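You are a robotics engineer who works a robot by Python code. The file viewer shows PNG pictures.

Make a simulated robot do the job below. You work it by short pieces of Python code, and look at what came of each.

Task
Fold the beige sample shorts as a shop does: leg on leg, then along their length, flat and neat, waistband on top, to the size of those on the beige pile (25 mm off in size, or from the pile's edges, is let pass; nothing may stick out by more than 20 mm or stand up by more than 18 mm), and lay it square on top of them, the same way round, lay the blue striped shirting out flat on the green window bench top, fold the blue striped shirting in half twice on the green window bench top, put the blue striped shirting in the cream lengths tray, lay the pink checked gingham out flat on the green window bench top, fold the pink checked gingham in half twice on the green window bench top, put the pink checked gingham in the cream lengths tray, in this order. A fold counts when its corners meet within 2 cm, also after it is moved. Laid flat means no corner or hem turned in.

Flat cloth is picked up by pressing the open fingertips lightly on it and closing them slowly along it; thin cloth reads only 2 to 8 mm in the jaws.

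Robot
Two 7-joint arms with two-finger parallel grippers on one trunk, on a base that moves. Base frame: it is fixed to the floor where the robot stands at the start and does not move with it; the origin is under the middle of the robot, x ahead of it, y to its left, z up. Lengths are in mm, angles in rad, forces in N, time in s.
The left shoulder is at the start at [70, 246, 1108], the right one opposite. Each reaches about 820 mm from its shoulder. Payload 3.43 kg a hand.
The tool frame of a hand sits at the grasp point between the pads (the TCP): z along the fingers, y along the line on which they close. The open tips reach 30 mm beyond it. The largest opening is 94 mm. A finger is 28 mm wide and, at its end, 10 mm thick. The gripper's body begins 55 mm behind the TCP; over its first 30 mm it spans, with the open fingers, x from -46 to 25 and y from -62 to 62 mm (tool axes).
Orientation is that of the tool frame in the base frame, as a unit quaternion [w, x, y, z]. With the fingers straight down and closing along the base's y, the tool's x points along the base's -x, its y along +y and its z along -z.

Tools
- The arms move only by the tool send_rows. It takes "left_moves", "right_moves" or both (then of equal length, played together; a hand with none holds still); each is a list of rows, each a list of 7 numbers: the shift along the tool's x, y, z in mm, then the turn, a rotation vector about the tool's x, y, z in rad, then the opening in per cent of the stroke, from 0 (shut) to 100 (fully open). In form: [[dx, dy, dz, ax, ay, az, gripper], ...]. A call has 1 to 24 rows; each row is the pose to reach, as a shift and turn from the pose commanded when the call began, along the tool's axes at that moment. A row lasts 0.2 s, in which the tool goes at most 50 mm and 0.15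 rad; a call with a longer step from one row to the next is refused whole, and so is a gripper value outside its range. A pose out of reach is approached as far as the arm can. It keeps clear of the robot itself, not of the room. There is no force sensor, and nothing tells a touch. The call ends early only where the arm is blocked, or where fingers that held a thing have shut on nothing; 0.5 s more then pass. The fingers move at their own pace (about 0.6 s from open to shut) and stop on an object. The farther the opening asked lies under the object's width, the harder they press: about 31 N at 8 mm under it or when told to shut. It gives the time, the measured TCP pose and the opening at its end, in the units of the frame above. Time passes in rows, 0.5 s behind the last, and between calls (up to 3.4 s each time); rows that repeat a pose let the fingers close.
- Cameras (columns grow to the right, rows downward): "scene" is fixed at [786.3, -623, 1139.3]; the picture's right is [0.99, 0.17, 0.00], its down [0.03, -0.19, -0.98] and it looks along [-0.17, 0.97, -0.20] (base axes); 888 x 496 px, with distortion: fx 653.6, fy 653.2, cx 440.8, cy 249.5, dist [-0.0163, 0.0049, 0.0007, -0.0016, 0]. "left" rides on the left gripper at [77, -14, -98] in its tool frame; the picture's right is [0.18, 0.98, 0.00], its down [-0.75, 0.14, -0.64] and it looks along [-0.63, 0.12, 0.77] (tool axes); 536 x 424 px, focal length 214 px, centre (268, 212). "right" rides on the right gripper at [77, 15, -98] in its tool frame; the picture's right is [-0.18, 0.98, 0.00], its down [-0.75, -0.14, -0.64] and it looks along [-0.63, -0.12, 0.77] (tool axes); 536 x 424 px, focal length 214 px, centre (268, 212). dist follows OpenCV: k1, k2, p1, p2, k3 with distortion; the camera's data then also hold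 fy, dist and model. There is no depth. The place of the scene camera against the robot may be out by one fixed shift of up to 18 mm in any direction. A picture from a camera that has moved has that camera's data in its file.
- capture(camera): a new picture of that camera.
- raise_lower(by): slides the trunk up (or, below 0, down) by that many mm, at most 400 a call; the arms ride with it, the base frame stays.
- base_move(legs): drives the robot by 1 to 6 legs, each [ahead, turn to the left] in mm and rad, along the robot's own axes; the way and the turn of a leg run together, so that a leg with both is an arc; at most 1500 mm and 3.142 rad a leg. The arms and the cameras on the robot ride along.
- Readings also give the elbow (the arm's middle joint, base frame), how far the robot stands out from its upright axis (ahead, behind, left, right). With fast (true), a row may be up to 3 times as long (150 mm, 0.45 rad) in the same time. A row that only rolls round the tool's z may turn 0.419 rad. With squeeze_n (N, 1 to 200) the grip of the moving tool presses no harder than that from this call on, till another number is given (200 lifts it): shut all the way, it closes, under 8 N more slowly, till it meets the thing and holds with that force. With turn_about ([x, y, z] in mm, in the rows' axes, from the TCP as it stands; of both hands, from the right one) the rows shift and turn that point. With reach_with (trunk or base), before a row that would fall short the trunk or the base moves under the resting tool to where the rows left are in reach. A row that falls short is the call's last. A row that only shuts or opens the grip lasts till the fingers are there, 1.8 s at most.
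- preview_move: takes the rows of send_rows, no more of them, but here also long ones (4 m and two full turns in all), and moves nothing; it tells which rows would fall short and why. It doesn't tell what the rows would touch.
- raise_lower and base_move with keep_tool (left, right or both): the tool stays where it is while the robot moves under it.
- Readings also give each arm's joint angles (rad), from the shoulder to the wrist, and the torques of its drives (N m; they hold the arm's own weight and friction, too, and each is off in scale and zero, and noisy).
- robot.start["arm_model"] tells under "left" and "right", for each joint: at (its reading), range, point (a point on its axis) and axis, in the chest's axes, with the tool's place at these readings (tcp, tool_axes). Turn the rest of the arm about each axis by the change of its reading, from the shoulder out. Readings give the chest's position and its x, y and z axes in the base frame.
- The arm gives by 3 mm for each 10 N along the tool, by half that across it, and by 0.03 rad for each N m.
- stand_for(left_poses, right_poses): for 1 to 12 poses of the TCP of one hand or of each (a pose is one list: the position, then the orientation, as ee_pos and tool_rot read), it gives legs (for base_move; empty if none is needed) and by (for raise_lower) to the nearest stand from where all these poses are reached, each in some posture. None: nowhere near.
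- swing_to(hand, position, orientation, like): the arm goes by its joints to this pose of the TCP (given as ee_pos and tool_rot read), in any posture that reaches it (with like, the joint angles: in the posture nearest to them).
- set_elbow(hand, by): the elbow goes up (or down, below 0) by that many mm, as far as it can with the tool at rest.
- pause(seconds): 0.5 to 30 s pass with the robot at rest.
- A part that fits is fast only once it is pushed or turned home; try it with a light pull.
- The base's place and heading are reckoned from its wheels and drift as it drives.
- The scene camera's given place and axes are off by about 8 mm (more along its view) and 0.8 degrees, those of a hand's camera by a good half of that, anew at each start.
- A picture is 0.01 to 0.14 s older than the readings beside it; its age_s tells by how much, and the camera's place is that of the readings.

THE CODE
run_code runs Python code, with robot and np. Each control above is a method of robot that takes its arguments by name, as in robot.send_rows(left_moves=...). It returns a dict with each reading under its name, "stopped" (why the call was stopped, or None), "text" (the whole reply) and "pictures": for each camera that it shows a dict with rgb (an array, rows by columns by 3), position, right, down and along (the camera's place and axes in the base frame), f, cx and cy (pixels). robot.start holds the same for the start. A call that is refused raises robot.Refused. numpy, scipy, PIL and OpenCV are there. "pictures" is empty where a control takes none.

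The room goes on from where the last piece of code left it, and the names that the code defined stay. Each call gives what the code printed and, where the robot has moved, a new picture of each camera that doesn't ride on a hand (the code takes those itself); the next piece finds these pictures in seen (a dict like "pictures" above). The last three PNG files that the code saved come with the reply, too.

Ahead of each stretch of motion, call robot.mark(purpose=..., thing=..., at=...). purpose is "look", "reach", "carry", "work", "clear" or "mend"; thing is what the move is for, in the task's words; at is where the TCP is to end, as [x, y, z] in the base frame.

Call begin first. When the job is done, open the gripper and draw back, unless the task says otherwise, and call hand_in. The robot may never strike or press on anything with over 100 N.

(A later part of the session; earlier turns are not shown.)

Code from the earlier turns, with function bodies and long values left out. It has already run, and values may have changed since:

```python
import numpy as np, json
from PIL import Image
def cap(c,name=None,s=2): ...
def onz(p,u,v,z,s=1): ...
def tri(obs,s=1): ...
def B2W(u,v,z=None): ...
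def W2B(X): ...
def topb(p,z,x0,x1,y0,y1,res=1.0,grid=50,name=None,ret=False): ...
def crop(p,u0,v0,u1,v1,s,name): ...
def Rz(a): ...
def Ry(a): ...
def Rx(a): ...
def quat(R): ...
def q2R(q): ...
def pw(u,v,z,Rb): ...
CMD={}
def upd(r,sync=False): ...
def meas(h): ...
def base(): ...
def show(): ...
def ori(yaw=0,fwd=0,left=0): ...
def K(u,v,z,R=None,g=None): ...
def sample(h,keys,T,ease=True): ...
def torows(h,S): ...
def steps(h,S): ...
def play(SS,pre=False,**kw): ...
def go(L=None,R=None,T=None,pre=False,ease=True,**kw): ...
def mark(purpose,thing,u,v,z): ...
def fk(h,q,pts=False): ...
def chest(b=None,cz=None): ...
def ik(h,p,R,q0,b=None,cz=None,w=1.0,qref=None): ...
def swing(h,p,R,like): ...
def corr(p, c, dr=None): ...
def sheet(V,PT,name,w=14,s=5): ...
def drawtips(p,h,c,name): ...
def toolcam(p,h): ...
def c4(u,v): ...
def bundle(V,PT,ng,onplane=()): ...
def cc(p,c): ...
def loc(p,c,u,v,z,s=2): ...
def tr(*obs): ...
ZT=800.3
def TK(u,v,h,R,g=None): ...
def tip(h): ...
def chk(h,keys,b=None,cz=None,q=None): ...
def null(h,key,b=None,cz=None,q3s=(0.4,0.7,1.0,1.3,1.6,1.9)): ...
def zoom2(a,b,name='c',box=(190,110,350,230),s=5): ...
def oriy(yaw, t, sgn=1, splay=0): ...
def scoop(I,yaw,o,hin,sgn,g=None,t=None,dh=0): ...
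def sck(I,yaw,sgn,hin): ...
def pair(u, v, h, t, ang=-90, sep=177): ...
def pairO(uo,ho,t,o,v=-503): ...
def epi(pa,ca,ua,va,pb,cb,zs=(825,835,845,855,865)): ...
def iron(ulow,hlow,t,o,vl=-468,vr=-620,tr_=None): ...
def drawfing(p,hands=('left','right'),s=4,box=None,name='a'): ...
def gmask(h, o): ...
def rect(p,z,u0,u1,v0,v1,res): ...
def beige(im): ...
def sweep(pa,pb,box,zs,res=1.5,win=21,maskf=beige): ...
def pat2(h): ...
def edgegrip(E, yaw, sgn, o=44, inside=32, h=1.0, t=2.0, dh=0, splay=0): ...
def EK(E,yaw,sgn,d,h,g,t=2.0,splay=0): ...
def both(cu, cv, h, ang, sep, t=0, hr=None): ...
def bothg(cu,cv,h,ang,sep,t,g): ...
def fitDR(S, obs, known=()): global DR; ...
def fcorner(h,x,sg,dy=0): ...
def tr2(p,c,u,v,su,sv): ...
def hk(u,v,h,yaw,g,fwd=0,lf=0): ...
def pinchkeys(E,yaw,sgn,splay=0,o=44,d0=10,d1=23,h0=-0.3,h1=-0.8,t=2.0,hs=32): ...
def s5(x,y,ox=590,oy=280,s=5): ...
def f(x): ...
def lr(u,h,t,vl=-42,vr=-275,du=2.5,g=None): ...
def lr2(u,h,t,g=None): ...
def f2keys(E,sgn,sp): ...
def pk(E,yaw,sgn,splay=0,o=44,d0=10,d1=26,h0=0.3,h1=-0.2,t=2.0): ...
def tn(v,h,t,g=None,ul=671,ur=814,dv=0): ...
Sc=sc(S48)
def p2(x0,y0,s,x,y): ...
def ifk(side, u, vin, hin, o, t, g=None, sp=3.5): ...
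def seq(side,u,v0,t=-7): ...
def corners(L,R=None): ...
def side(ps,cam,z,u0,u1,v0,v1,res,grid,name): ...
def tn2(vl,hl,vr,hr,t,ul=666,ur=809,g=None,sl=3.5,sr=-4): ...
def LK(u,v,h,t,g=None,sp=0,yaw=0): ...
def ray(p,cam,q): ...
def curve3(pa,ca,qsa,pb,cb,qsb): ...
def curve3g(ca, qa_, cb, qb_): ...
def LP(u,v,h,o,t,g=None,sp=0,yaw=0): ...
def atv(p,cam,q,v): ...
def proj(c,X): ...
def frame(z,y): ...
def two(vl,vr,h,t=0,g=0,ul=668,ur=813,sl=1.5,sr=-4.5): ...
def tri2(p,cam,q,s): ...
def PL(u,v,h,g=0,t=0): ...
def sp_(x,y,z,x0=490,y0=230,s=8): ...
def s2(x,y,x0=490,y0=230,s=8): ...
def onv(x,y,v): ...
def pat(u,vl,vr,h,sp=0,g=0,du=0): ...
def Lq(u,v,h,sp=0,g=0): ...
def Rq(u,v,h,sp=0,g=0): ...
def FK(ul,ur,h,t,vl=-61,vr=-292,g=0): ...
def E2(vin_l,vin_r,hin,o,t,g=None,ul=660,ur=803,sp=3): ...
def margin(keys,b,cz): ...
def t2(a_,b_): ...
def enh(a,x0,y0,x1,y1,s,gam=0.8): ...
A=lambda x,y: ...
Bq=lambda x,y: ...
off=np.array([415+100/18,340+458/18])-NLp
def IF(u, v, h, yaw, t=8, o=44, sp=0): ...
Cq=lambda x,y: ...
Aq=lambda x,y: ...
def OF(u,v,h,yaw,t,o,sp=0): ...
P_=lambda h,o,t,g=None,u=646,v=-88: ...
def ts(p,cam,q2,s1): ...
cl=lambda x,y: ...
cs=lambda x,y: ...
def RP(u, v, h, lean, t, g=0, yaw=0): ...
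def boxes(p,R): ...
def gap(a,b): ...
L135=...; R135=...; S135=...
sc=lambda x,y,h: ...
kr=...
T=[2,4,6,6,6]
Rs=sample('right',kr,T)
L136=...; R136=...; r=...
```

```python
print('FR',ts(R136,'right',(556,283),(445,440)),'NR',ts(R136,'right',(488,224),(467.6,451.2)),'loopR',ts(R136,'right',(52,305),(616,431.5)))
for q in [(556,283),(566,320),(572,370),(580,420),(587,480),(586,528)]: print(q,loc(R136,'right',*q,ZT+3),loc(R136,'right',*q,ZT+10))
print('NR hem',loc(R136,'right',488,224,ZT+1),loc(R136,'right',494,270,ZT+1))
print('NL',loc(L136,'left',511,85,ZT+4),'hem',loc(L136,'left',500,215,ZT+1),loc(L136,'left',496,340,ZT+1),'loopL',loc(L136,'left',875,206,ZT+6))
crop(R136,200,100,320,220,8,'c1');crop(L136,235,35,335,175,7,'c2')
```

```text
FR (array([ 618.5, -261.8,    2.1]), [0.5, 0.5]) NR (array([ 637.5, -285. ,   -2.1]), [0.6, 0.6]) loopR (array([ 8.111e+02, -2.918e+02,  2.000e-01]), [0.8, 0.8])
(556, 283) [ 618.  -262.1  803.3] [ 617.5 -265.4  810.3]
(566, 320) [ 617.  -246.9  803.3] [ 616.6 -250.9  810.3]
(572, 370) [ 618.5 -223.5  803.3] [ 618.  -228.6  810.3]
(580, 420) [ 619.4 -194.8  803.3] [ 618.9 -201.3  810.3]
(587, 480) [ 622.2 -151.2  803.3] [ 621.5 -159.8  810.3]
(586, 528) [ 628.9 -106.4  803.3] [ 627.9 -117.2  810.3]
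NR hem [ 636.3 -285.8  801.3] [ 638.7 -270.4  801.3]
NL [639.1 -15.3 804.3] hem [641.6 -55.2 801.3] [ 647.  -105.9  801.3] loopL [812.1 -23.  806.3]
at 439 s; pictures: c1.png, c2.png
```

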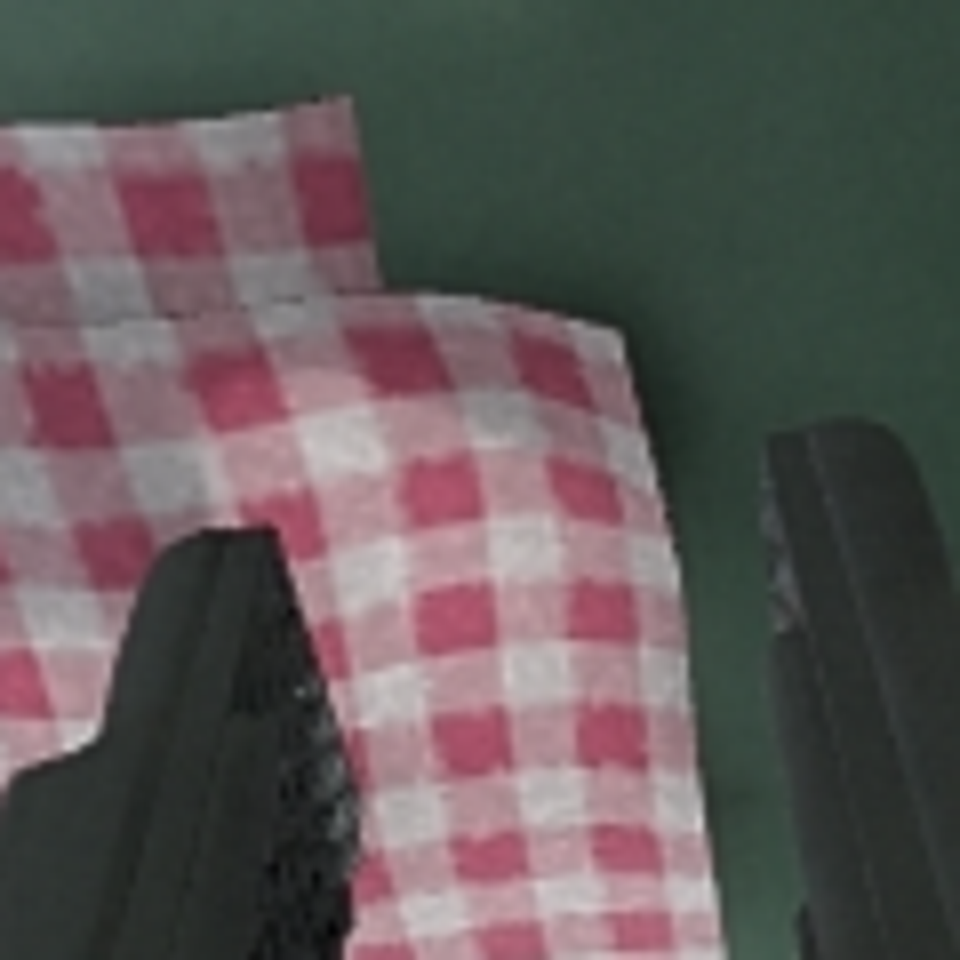

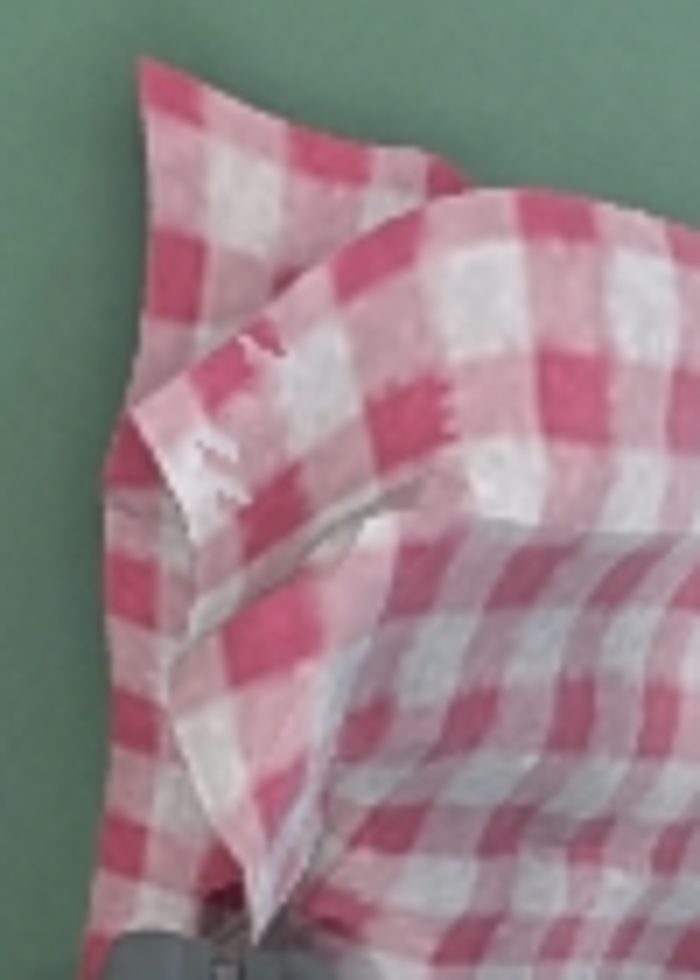

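```python
def RQ(u,v,h,o,t,g=None,sp=0,yaw=-90):
    R=oriy(yaw,t,-1,sp);y=Rz(yaw)@Rx(t)@np.array([0,1.,0]);m=np.array([u,v,h])-o/2*y
    return TK(*m,R,o if g is None else g)
kr=[RQ(632,-251,13,28,2.6,sp=-1),RQ(631.5,-251,0.8,28,2.6),RQ(631.5,-251,0.8,16,3.9),RQ(631.5,-251,0.9,6,5),RQ(631.5,-251,1.3,2,5,0),RQ(631.5,-251,2,2,5,0)]
kl=[TK(650,-99,44,oriy(-90,12,1,-6),0),TK(650,-98,43,oriy(-90,12,1,-3),0)]+[TK(650,-98,43,oriy(-90,12,1,-3),0)]*4
T=[3,3,3,3,2,2]
r=go(kl,kr,T,pre=True)
if 'short' not in r['text']:
    mark('mend','pink checked gingham',630,-251,ZT+32)
    r=go(kl,kr,T,squeeze_n=12);R137=cap('right','R137');L137=cap('left','L137');crop(R137,215,130,315,210,10,'c1')
```

```text
rows 16 {'left': [1.316, 0.026], 'right': [9.932, 0.02]}
every row is in reach
rows 16 {'left': [1.316, 0.026], 'right': [9.932, 0.02]}
t 443.0 stopped None base [ 334.1 -189.1    3.7] chest z 1103.0
left [ 644.6 -100.1  872.2] err [ 0.8 -0.5 -0.4] rot err [ 0.1 -0.1  0.1] open 1.6 q [1.42, 0.65, 1.52, 2.42, -1.28, -2.03, 0.82] elbow [ 622.  225. 1064.]
right [ 628.  -251.4  831.6] err [ 0.1 -0.4 -0.5] rot err [0.1 0.2 0.1] open 1.9 q [2.31, 0.22, 0.75, 2.43, -1.32, -0.8, 0.61] elbow [ 648. -462. 1281.]
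at 443 s; pictures: scene, R137.png, L137.png, c1.png
```

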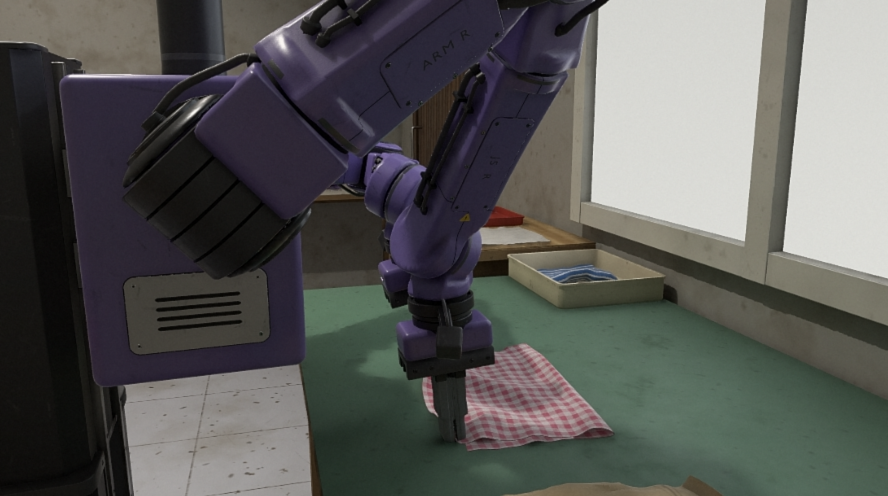

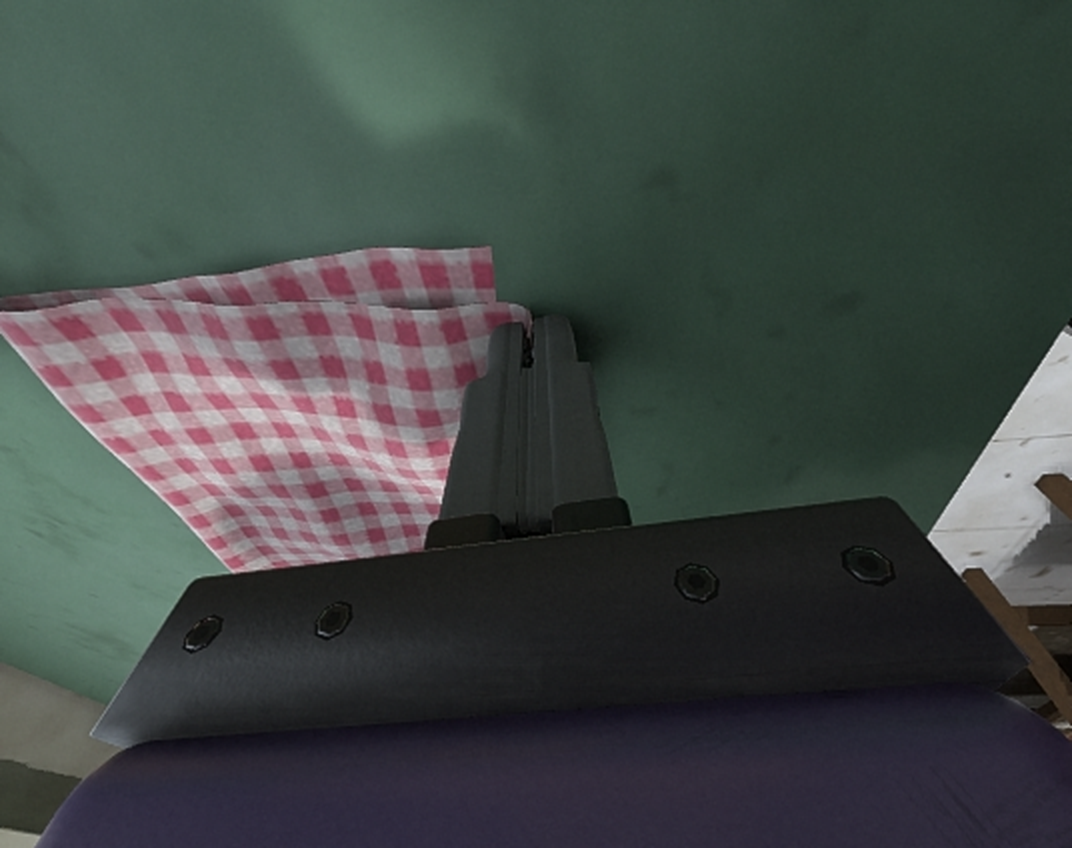

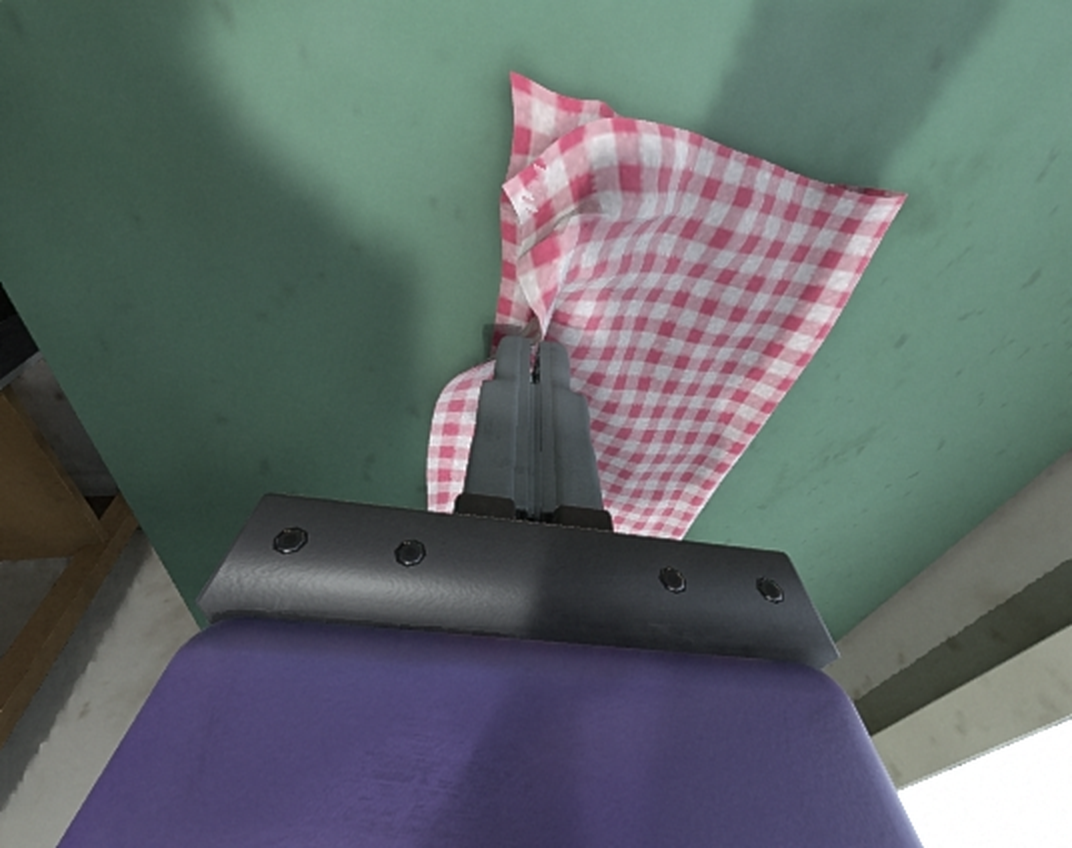

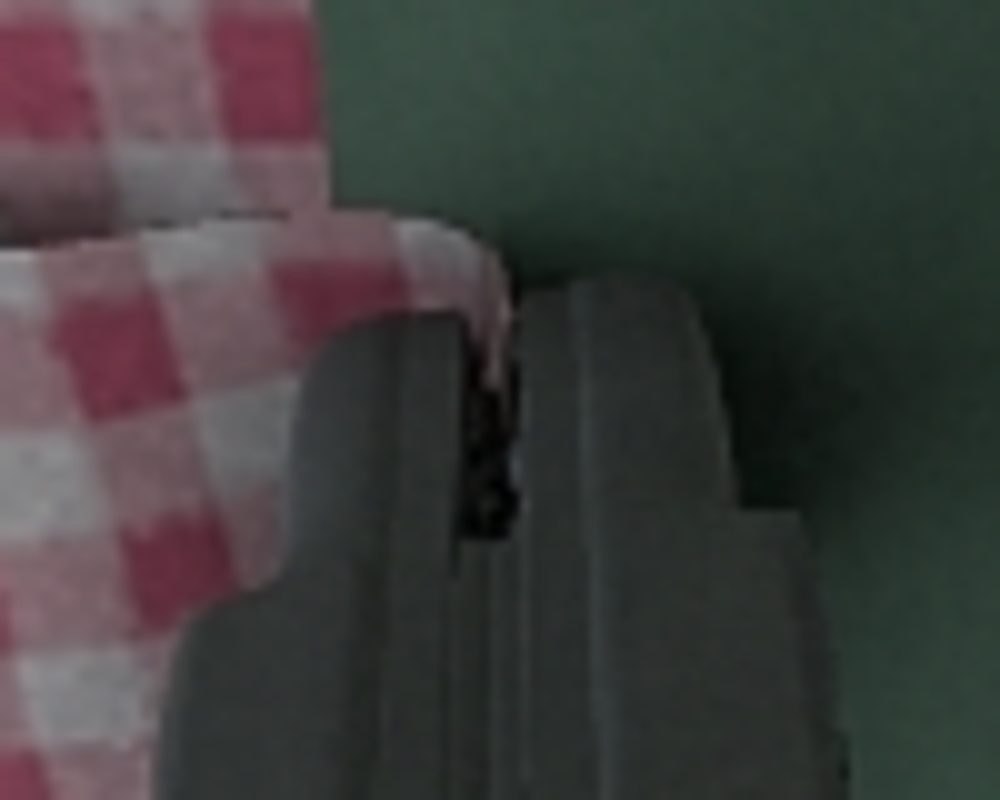

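```python
HL=lambda u,v,h,t=12,sp=0,g=0,yaw=-90:TK(u,v,h,oriy(yaw,t,1,sp),g)
HR=lambda u,v,h,t=8,sp=0,g=0,yaw=-90:TK(u,v,h,oriy(yaw,t,-1,sp),g)
kl=[HL(655,-78,38,12,-2),HL(655,-71,24,12,0)]
kr=[HR(639,-249,14,6),HR(646,-248,18,8)]
T=[4,3]
r=go(kl,kr,T,pre=True)
if 'short' not in r['text']:
    mark('mend','pink checked gingham',650,-71,ZT+54)
    r=go(kl,kr,T);R138=cap('right','R138');L138=cap('left','L138');S138=cap('scene','S138')
```

```text
rows 7 {'left': [6.531, 0.014], 'right': [4.165, 0.014]}
every row is in reach
rows 7 {'left': [6.531, 0.014], 'right': [4.165, 0.014]}
t 445.2 stopped None base [ 334.1 -189.1    3.7] chest z 1102.6
left [649.3 -71.5 853.1] err [ 0.6 -0.5 -0.5] rot err [ 0.2 -0.2  0.2] open 1.6 q [1.31, 0.82, 1.55, 2.47, -1.44, -1.93, 0.64] elbow [ 586.  263. 1045.]
right [ 642.2 -248.2  847.5] err [ 0.4 -0.2 -0.5] rot err [-0.   0.2  0.2] open 1.9 q [2.37, 0.22, 0.77, 2.42, -1.29, -0.83, 0.6] elbow [ 638. -462. 1293.]
at 445 s; pictures: scene, R138.png, L138.png, S138.png
```

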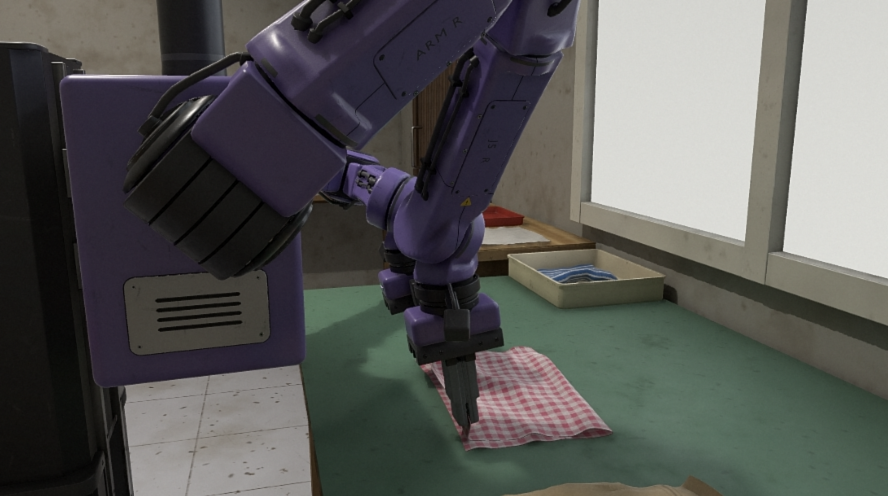

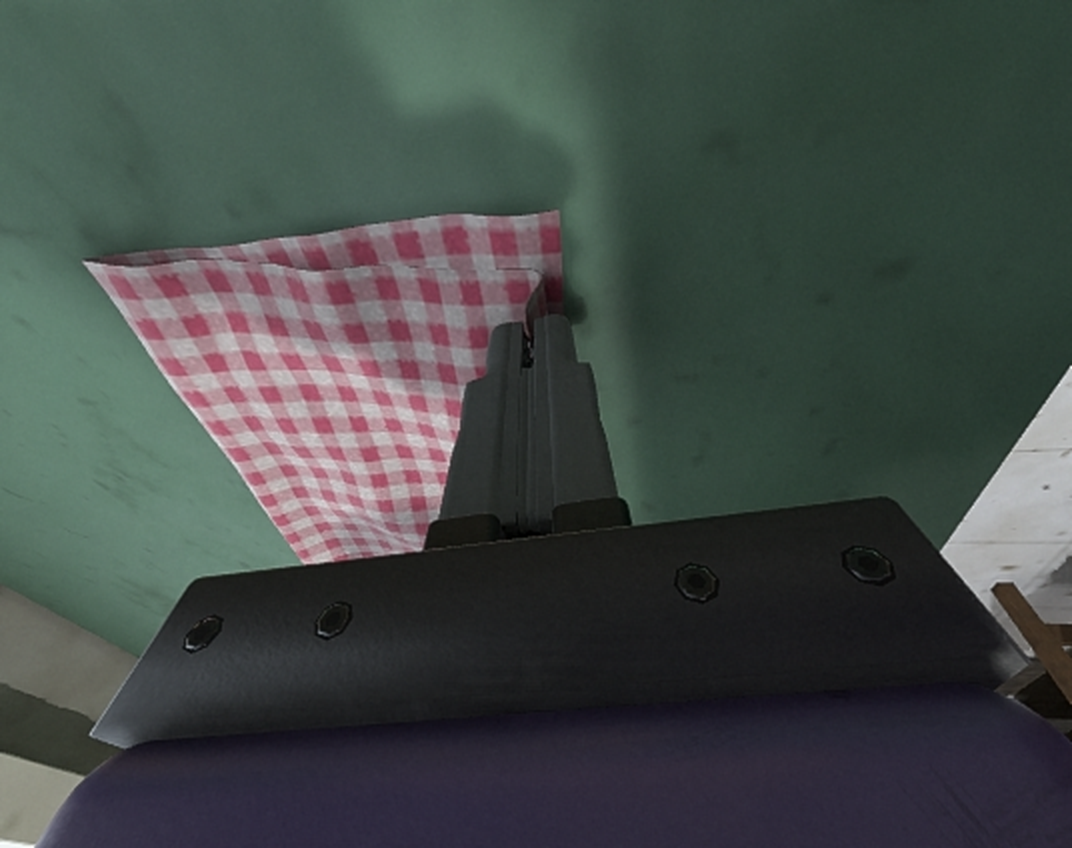

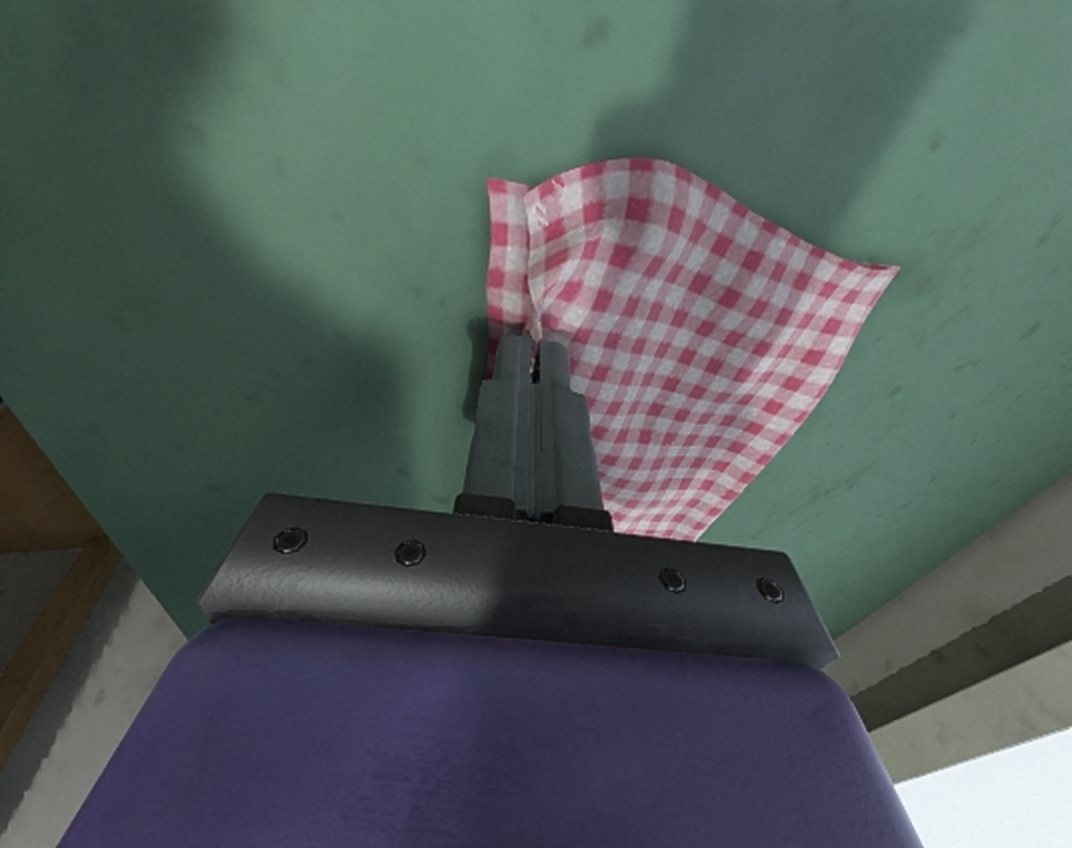

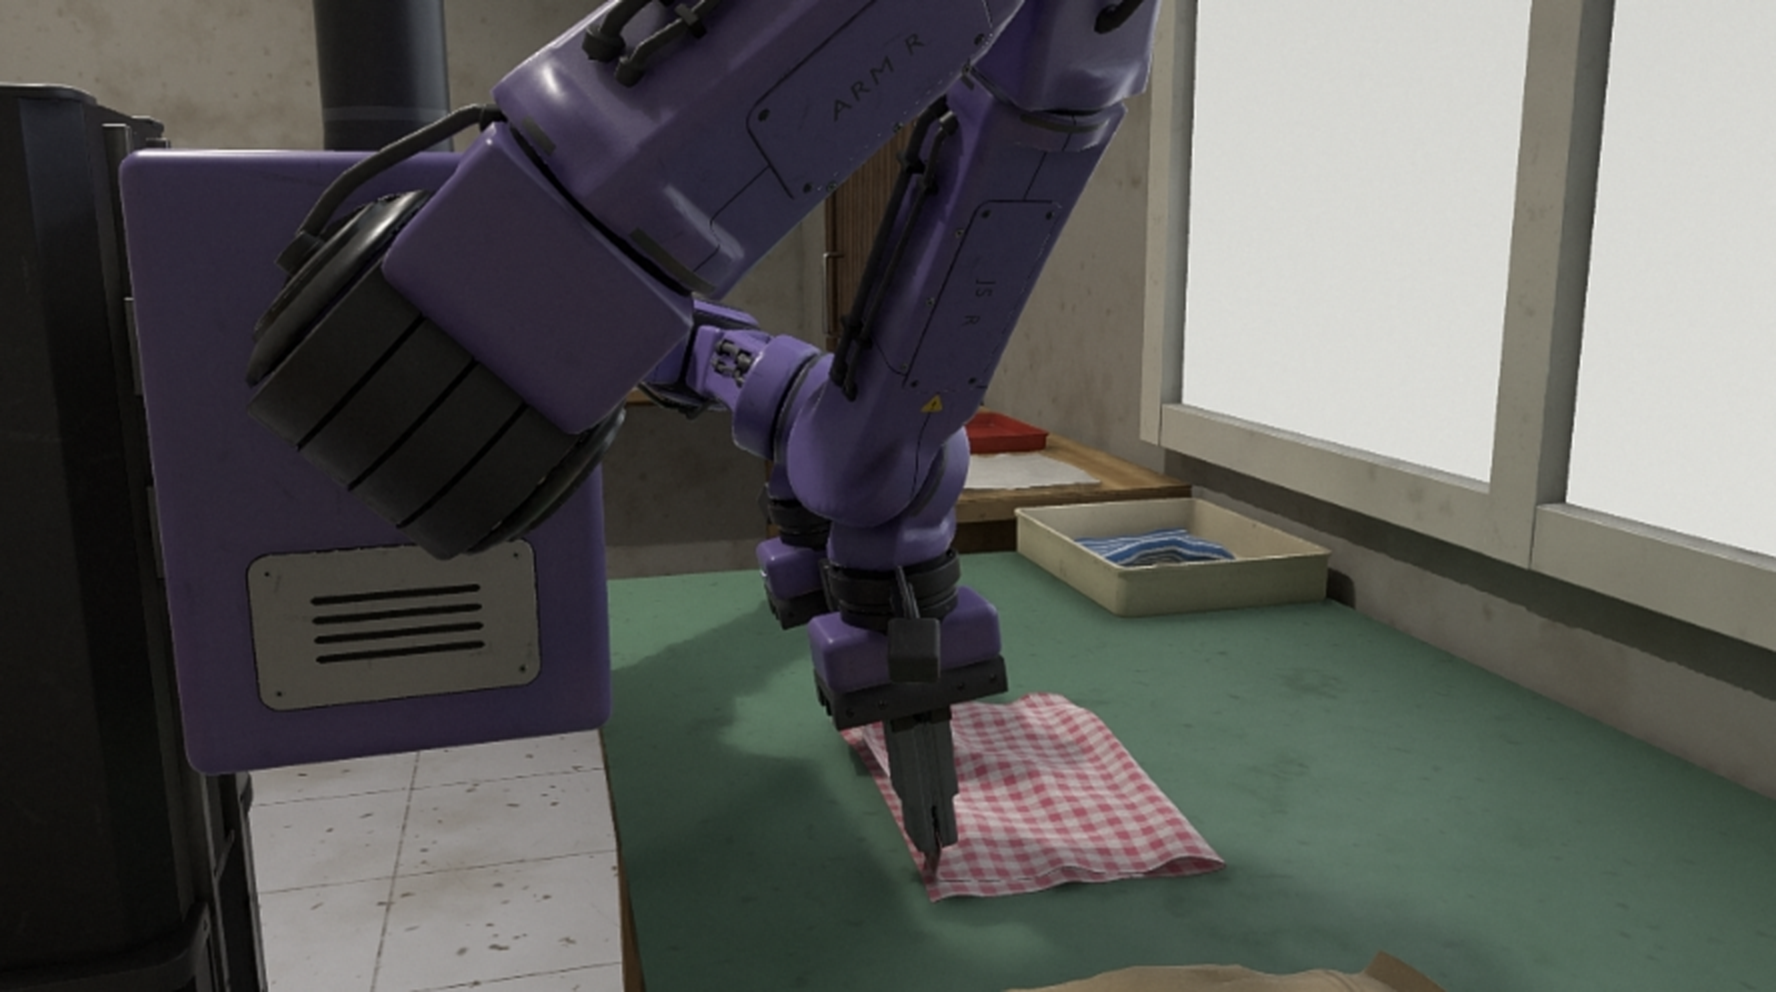

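```python
print('NL',loc(L138,'left',486,177,ZT+2),'tip',[loc(L138,'left',523,196,ZT+h) for h in (4,10,16)],'hem',loc(L138,'left',487,310,ZT+1),'loopL',loc(L138,'left',900,266,ZT+5))
print('NR',loc(R138,'right',559,210,ZT+1),loc(R138,'right',562,300,ZT+1),'loopR',loc(R138,'right',82,262,ZT+4))
crop(L138,235,70,345,190,8,'c1');crop(R138,225,95,305,185,10,'c2')
```

```text
NL [636.5 -16.3 802.3] tip [array([648.2, -19.4, 804.3]), array([646.8, -18.1, 810.3]), array([645.5, -16.8, 816.3])] hem [642.  -60.1 801.3] loopL [813.5 -22.8 805.3]
NR [ 635.3 -285.   801.3] [ 638.2 -258.3  801.3] loopR [ 802.1 -293.6  804.3]
at 445 s; pictures: c1.png, c2.png
```

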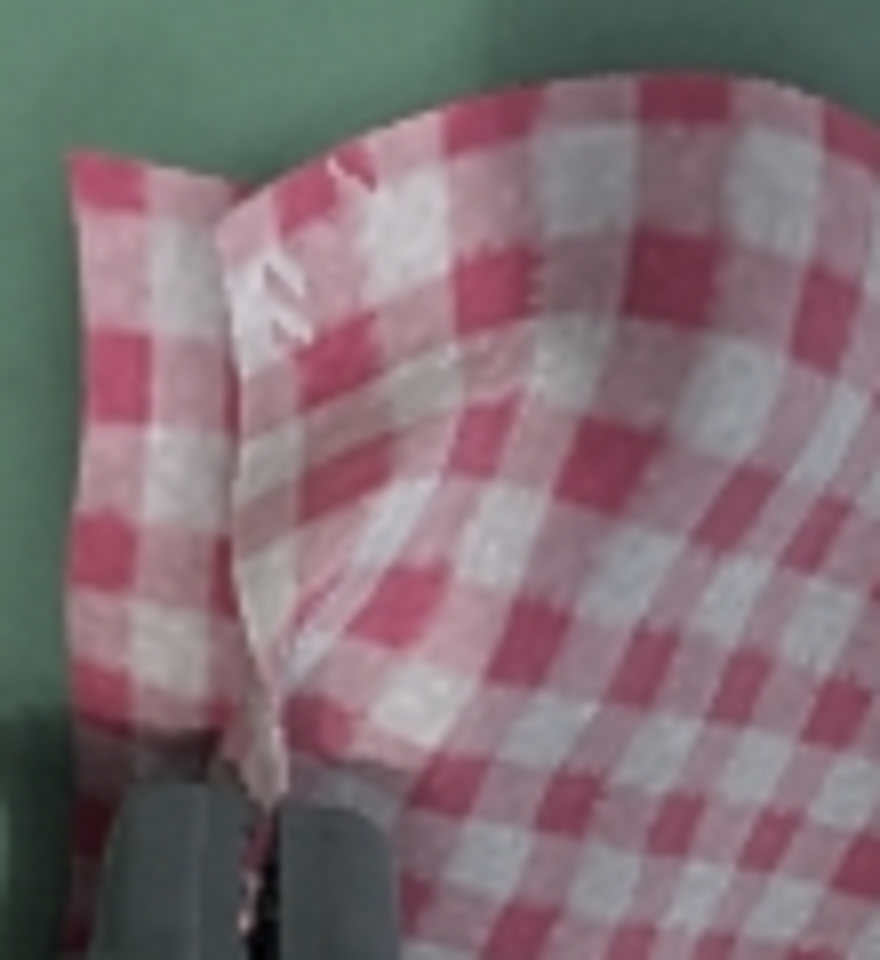

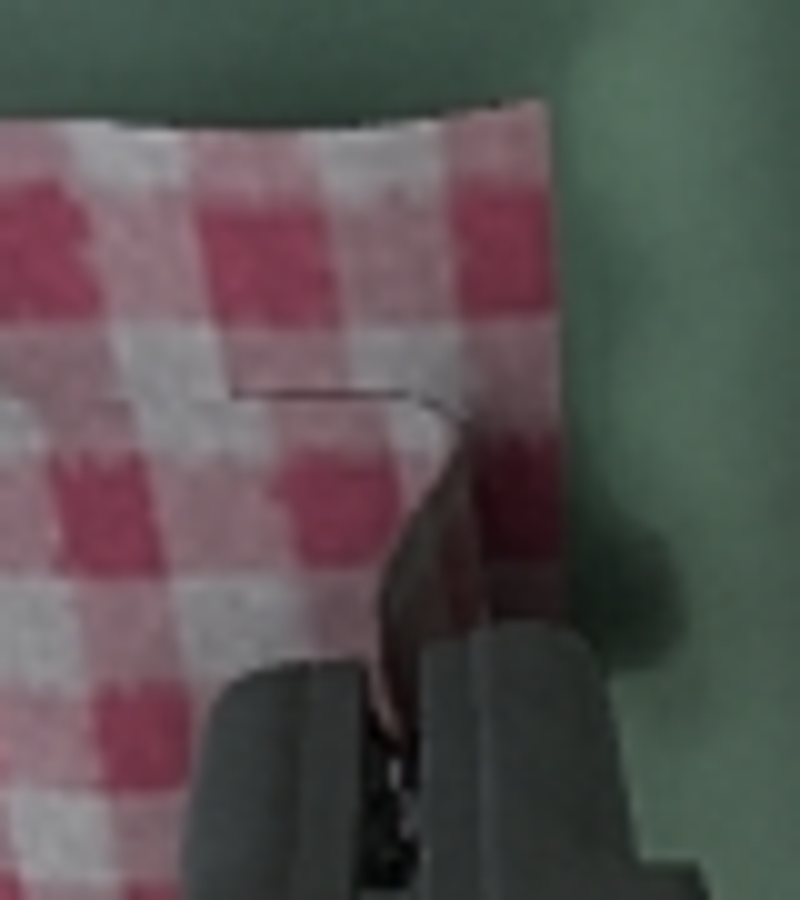

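```python
kl=[HL(654,-76,17,12),HL(652.5,-82,9,12),HL(651,-85.5,4.5,12),HL(651,-85.5,4.5,12)]
kr=[HR(672,-246,42,4),HR(712,-241,62,0),HR(684,-256,38,8),HR(649,-267,7,14)]
T=[3,4,4,5]
Ls=sample('left',kl,T);Rs=sample('right',kr,T);print([round(np.linalg.norm(a[0]+30*a[1][:,2]-b[0]-30*b[1][:,2])) for a,b in zip(Ls,Rs)])
r=go(kl,kr,T,pre=True)
if 'short' not in r['text']:
    mark('mend','pink checked gingham',642,-267,ZT+36)
    r=go(kl,kr,T);R139=cap('right','R139');L139=cap('left','L139');S139=cap('scene','S139')
```

```text
[175, 173, 173, 173, 175, 177, 178, 177, 177, 177, 177, 177, 178, 179, 180, 182]
rows 16 {'left': [3.184, 0.0], 'right': [15.395, 0.039]}
every row is in reach
rows 16 {'left': [3.184, 0.0], 'right': [15.395, 0.039]}
t 448.7 stopped None base [ 334.1 -189.1    3.7] chest z 1103.3
left [645.1 -85.9 834. ] err [ 0.3 -0.4 -0.1] rot err [ 0.2 -0.2  0.2] open 1.6 q [1.26, 0.75, 1.51, 2.44, -1.51, -1.93, 0.68] elbow [ 594.  248. 1031.]
right [ 642.2 -266.5  836.3] err [ 0.4  0.5 -0.1] rot err [0.2 0.2 0.1] open 1.9 q [2.38, 0.19, 0.7, 2.5, -1.57, -0.82, 0.86] elbow [ 636. -455. 1297.]
at 449 s; pictures: scene, R139.png, L139.png, S139.png
```

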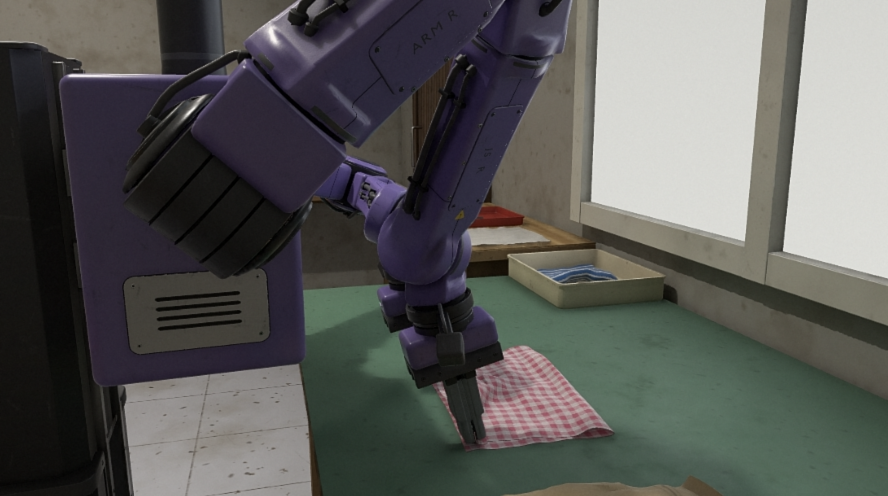

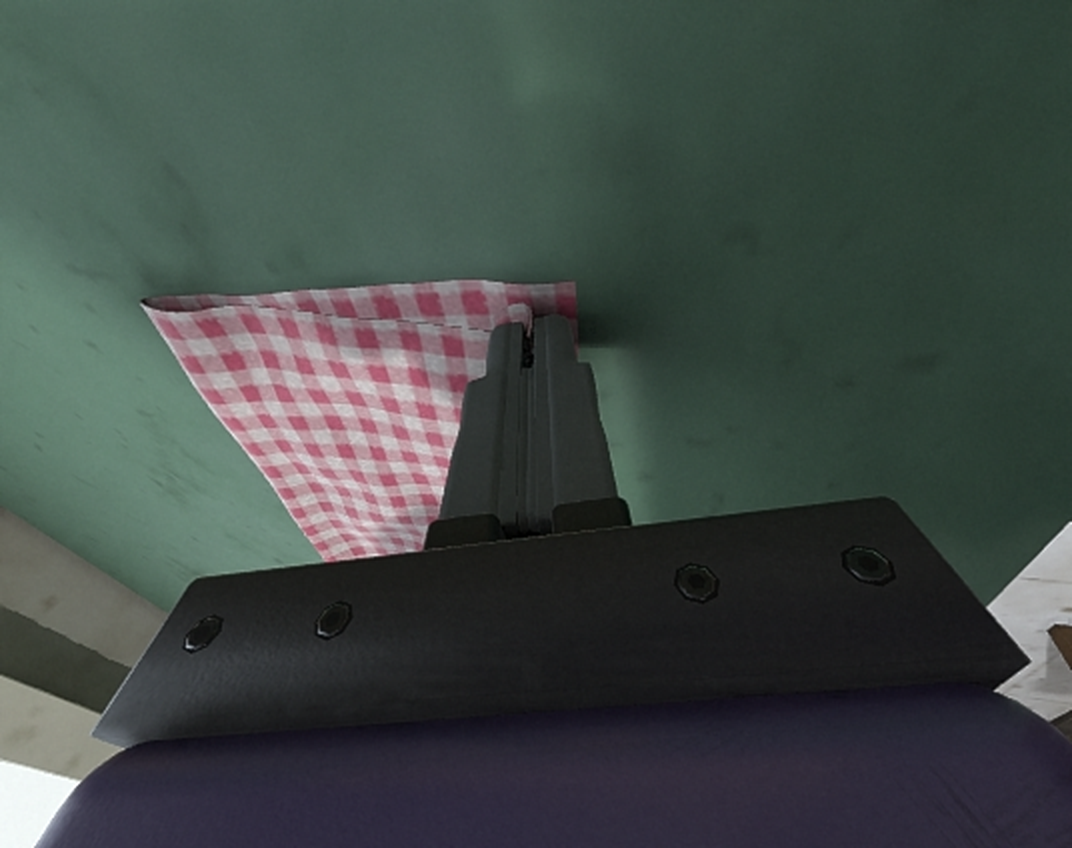

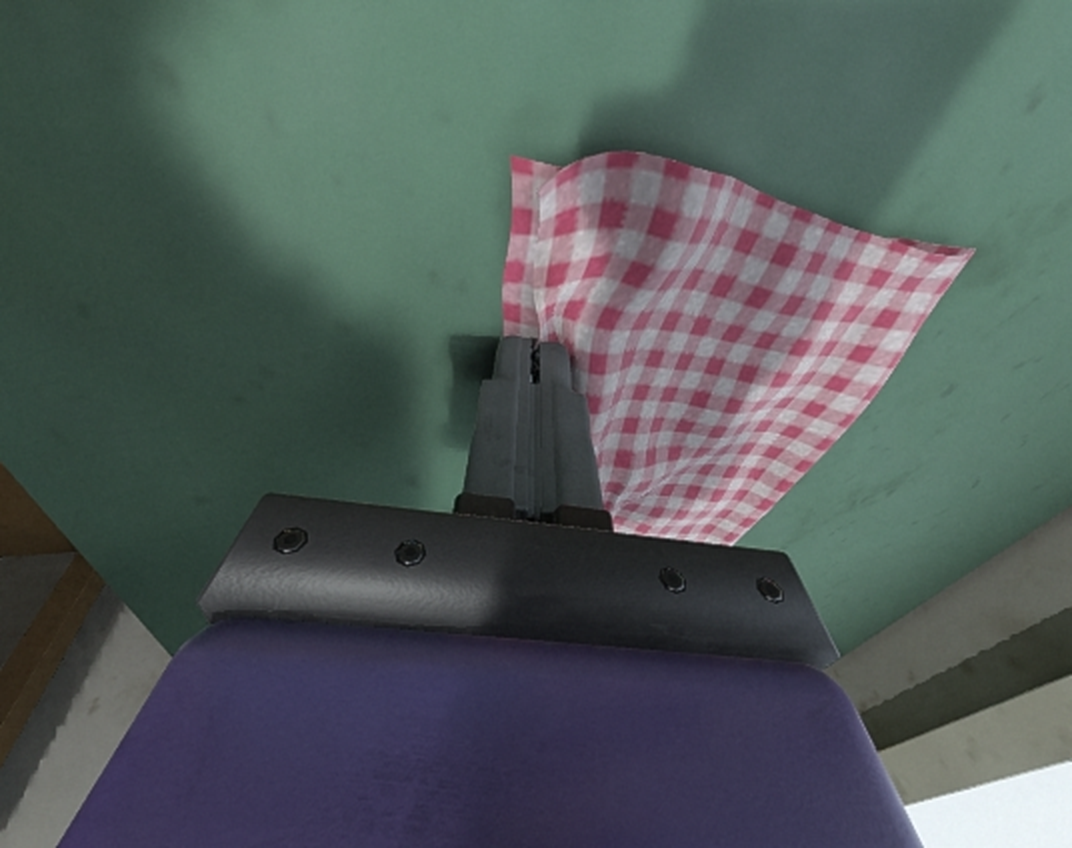

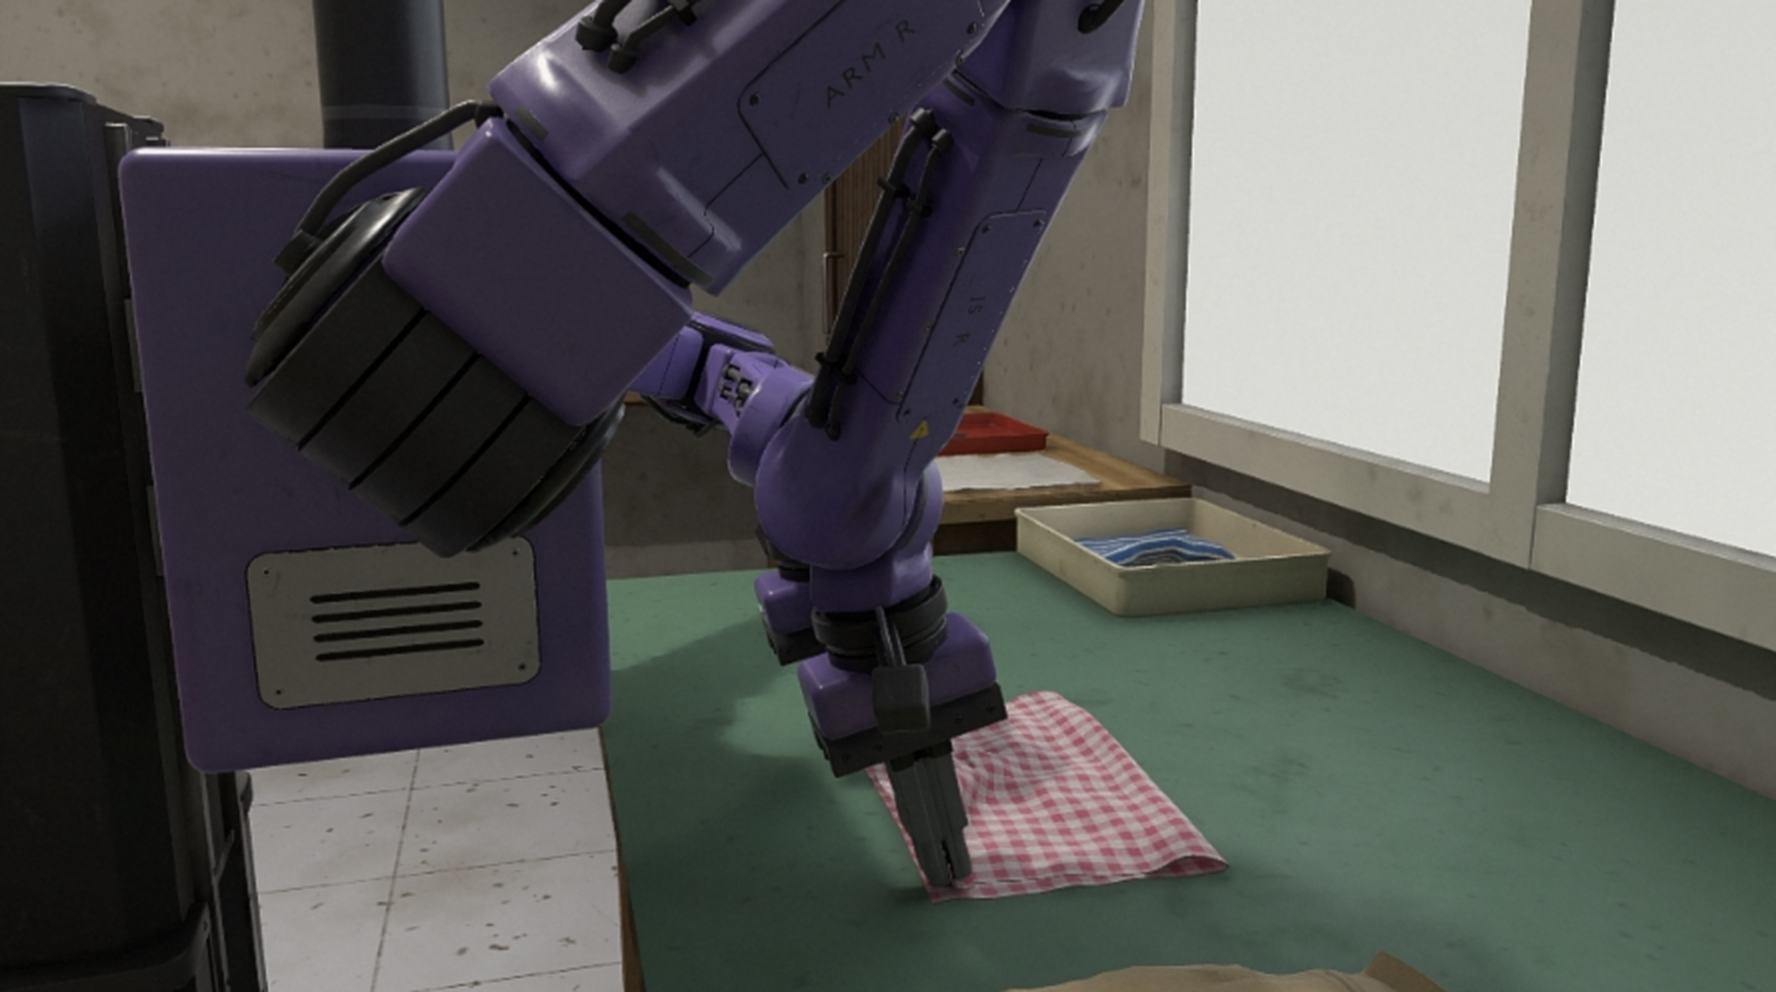

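```python
accR=np.mean([robot.capture(camera='right')['pictures']['right']['rgb'].astype(float) for i in range(4)],0)
enh(accR,200,125,305,200,10,0.7).save('c1.png');crop(L139,240,65,380,190,7,'c2');crop(S139,440,405,630,460,6,'c3')
print('NR',loc(R139,'right',575,282,ZT+1),'edge',loc(R139,'right',490,329,ZT+3),loc(R139,'right',380,318,ZT+3),loc(R139,'right',250,306,ZT+3),'loop',loc(R139,'right',141,301,ZT+5))
print('NL',loc(L139,'left',511,155,ZT+2),'tip',loc(L139,'left',539,188,ZT+4),loc(L139,'left',539,188,ZT+10),'loop',loc(L139,'left',975,249,ZT+5))
```

```text
NR [ 635.5 -286.9  801.3] edge [ 664.2 -274.7  803.3] [ 702.3 -280.9  803.3] [ 753.1 -288.7  803.3] loop [ 800.1 -295.   805.3]
NL [635.7 -21.3 802.3] tip [644.1 -27.4 804.3] [642.5 -26.2 810.3] loop [812.6 -23.5 805.3]
at 449 s; pictures: c1.png, c2.png, c3.png
```

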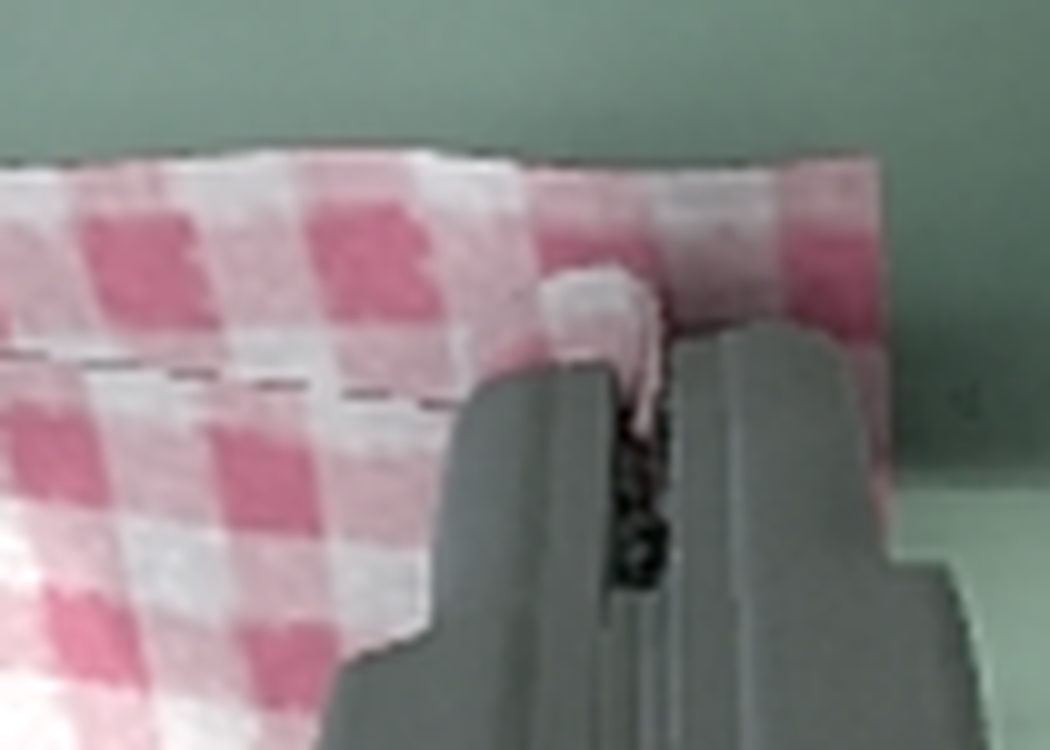

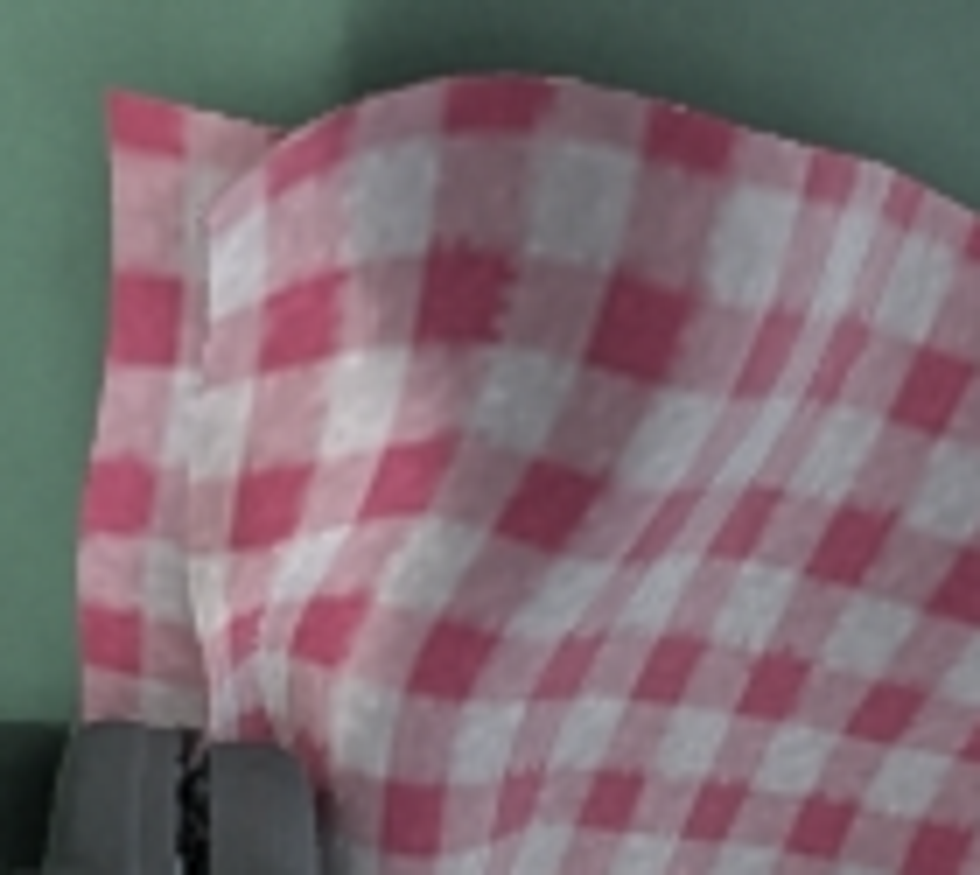

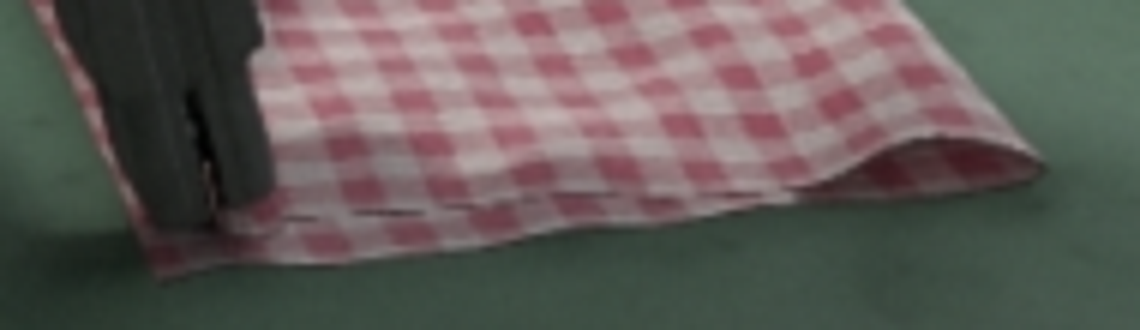

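```python
kl=[HL(668,-86,32,9),HL(722,-88,88,3),HL(798,-91,150,0)]
kr=[HR(658,-265,32,9),HR(716,-268,88,3),HR(798,-272,150,0)]
T=[3,4,6]
r=go(kl,kr,T,pre=True)
if 'short' not in r['text']:
    mark('mend','pink checked gingham',798,-180,ZT+180)
    r=go(kl,kr,T);R140=cap('right','R140');L140=cap('left','L140');S140=cap('scene','S140')
```

```text
rows 13 {'left': [22.144, 0.03], 'right': [23.839, 0.032]}
every row is in reach
rows 13 {'left': [22.144, 0.03], 'right': [23.839, 0.032]}
t 451.9 stopped None base [ 334.  -189.1    3.7] chest z 1103.7
left [798.6 -91.1 979.8] err [ 0.6 -0.1 -0.5] rot err [ 0.2 -0.   0. ] open 1.6 q [1.61, 0.55, 1.71, 1.77, -0.77, -2.14, 0.33] elbow [ 640.  200. 1118.]
right [ 798.6 -271.8  980.2] err [ 0.6  0.2 -0.1] rot err [-0.1 -0.1  0.2] open 1.9 q [2.39, 0.48, 0.84, 1.88, -0.53, -1.38, -0.13] elbow [ 623. -533. 1286.]
at 452 s; pictures: scene, R140.png, L140.png, S140.png
```

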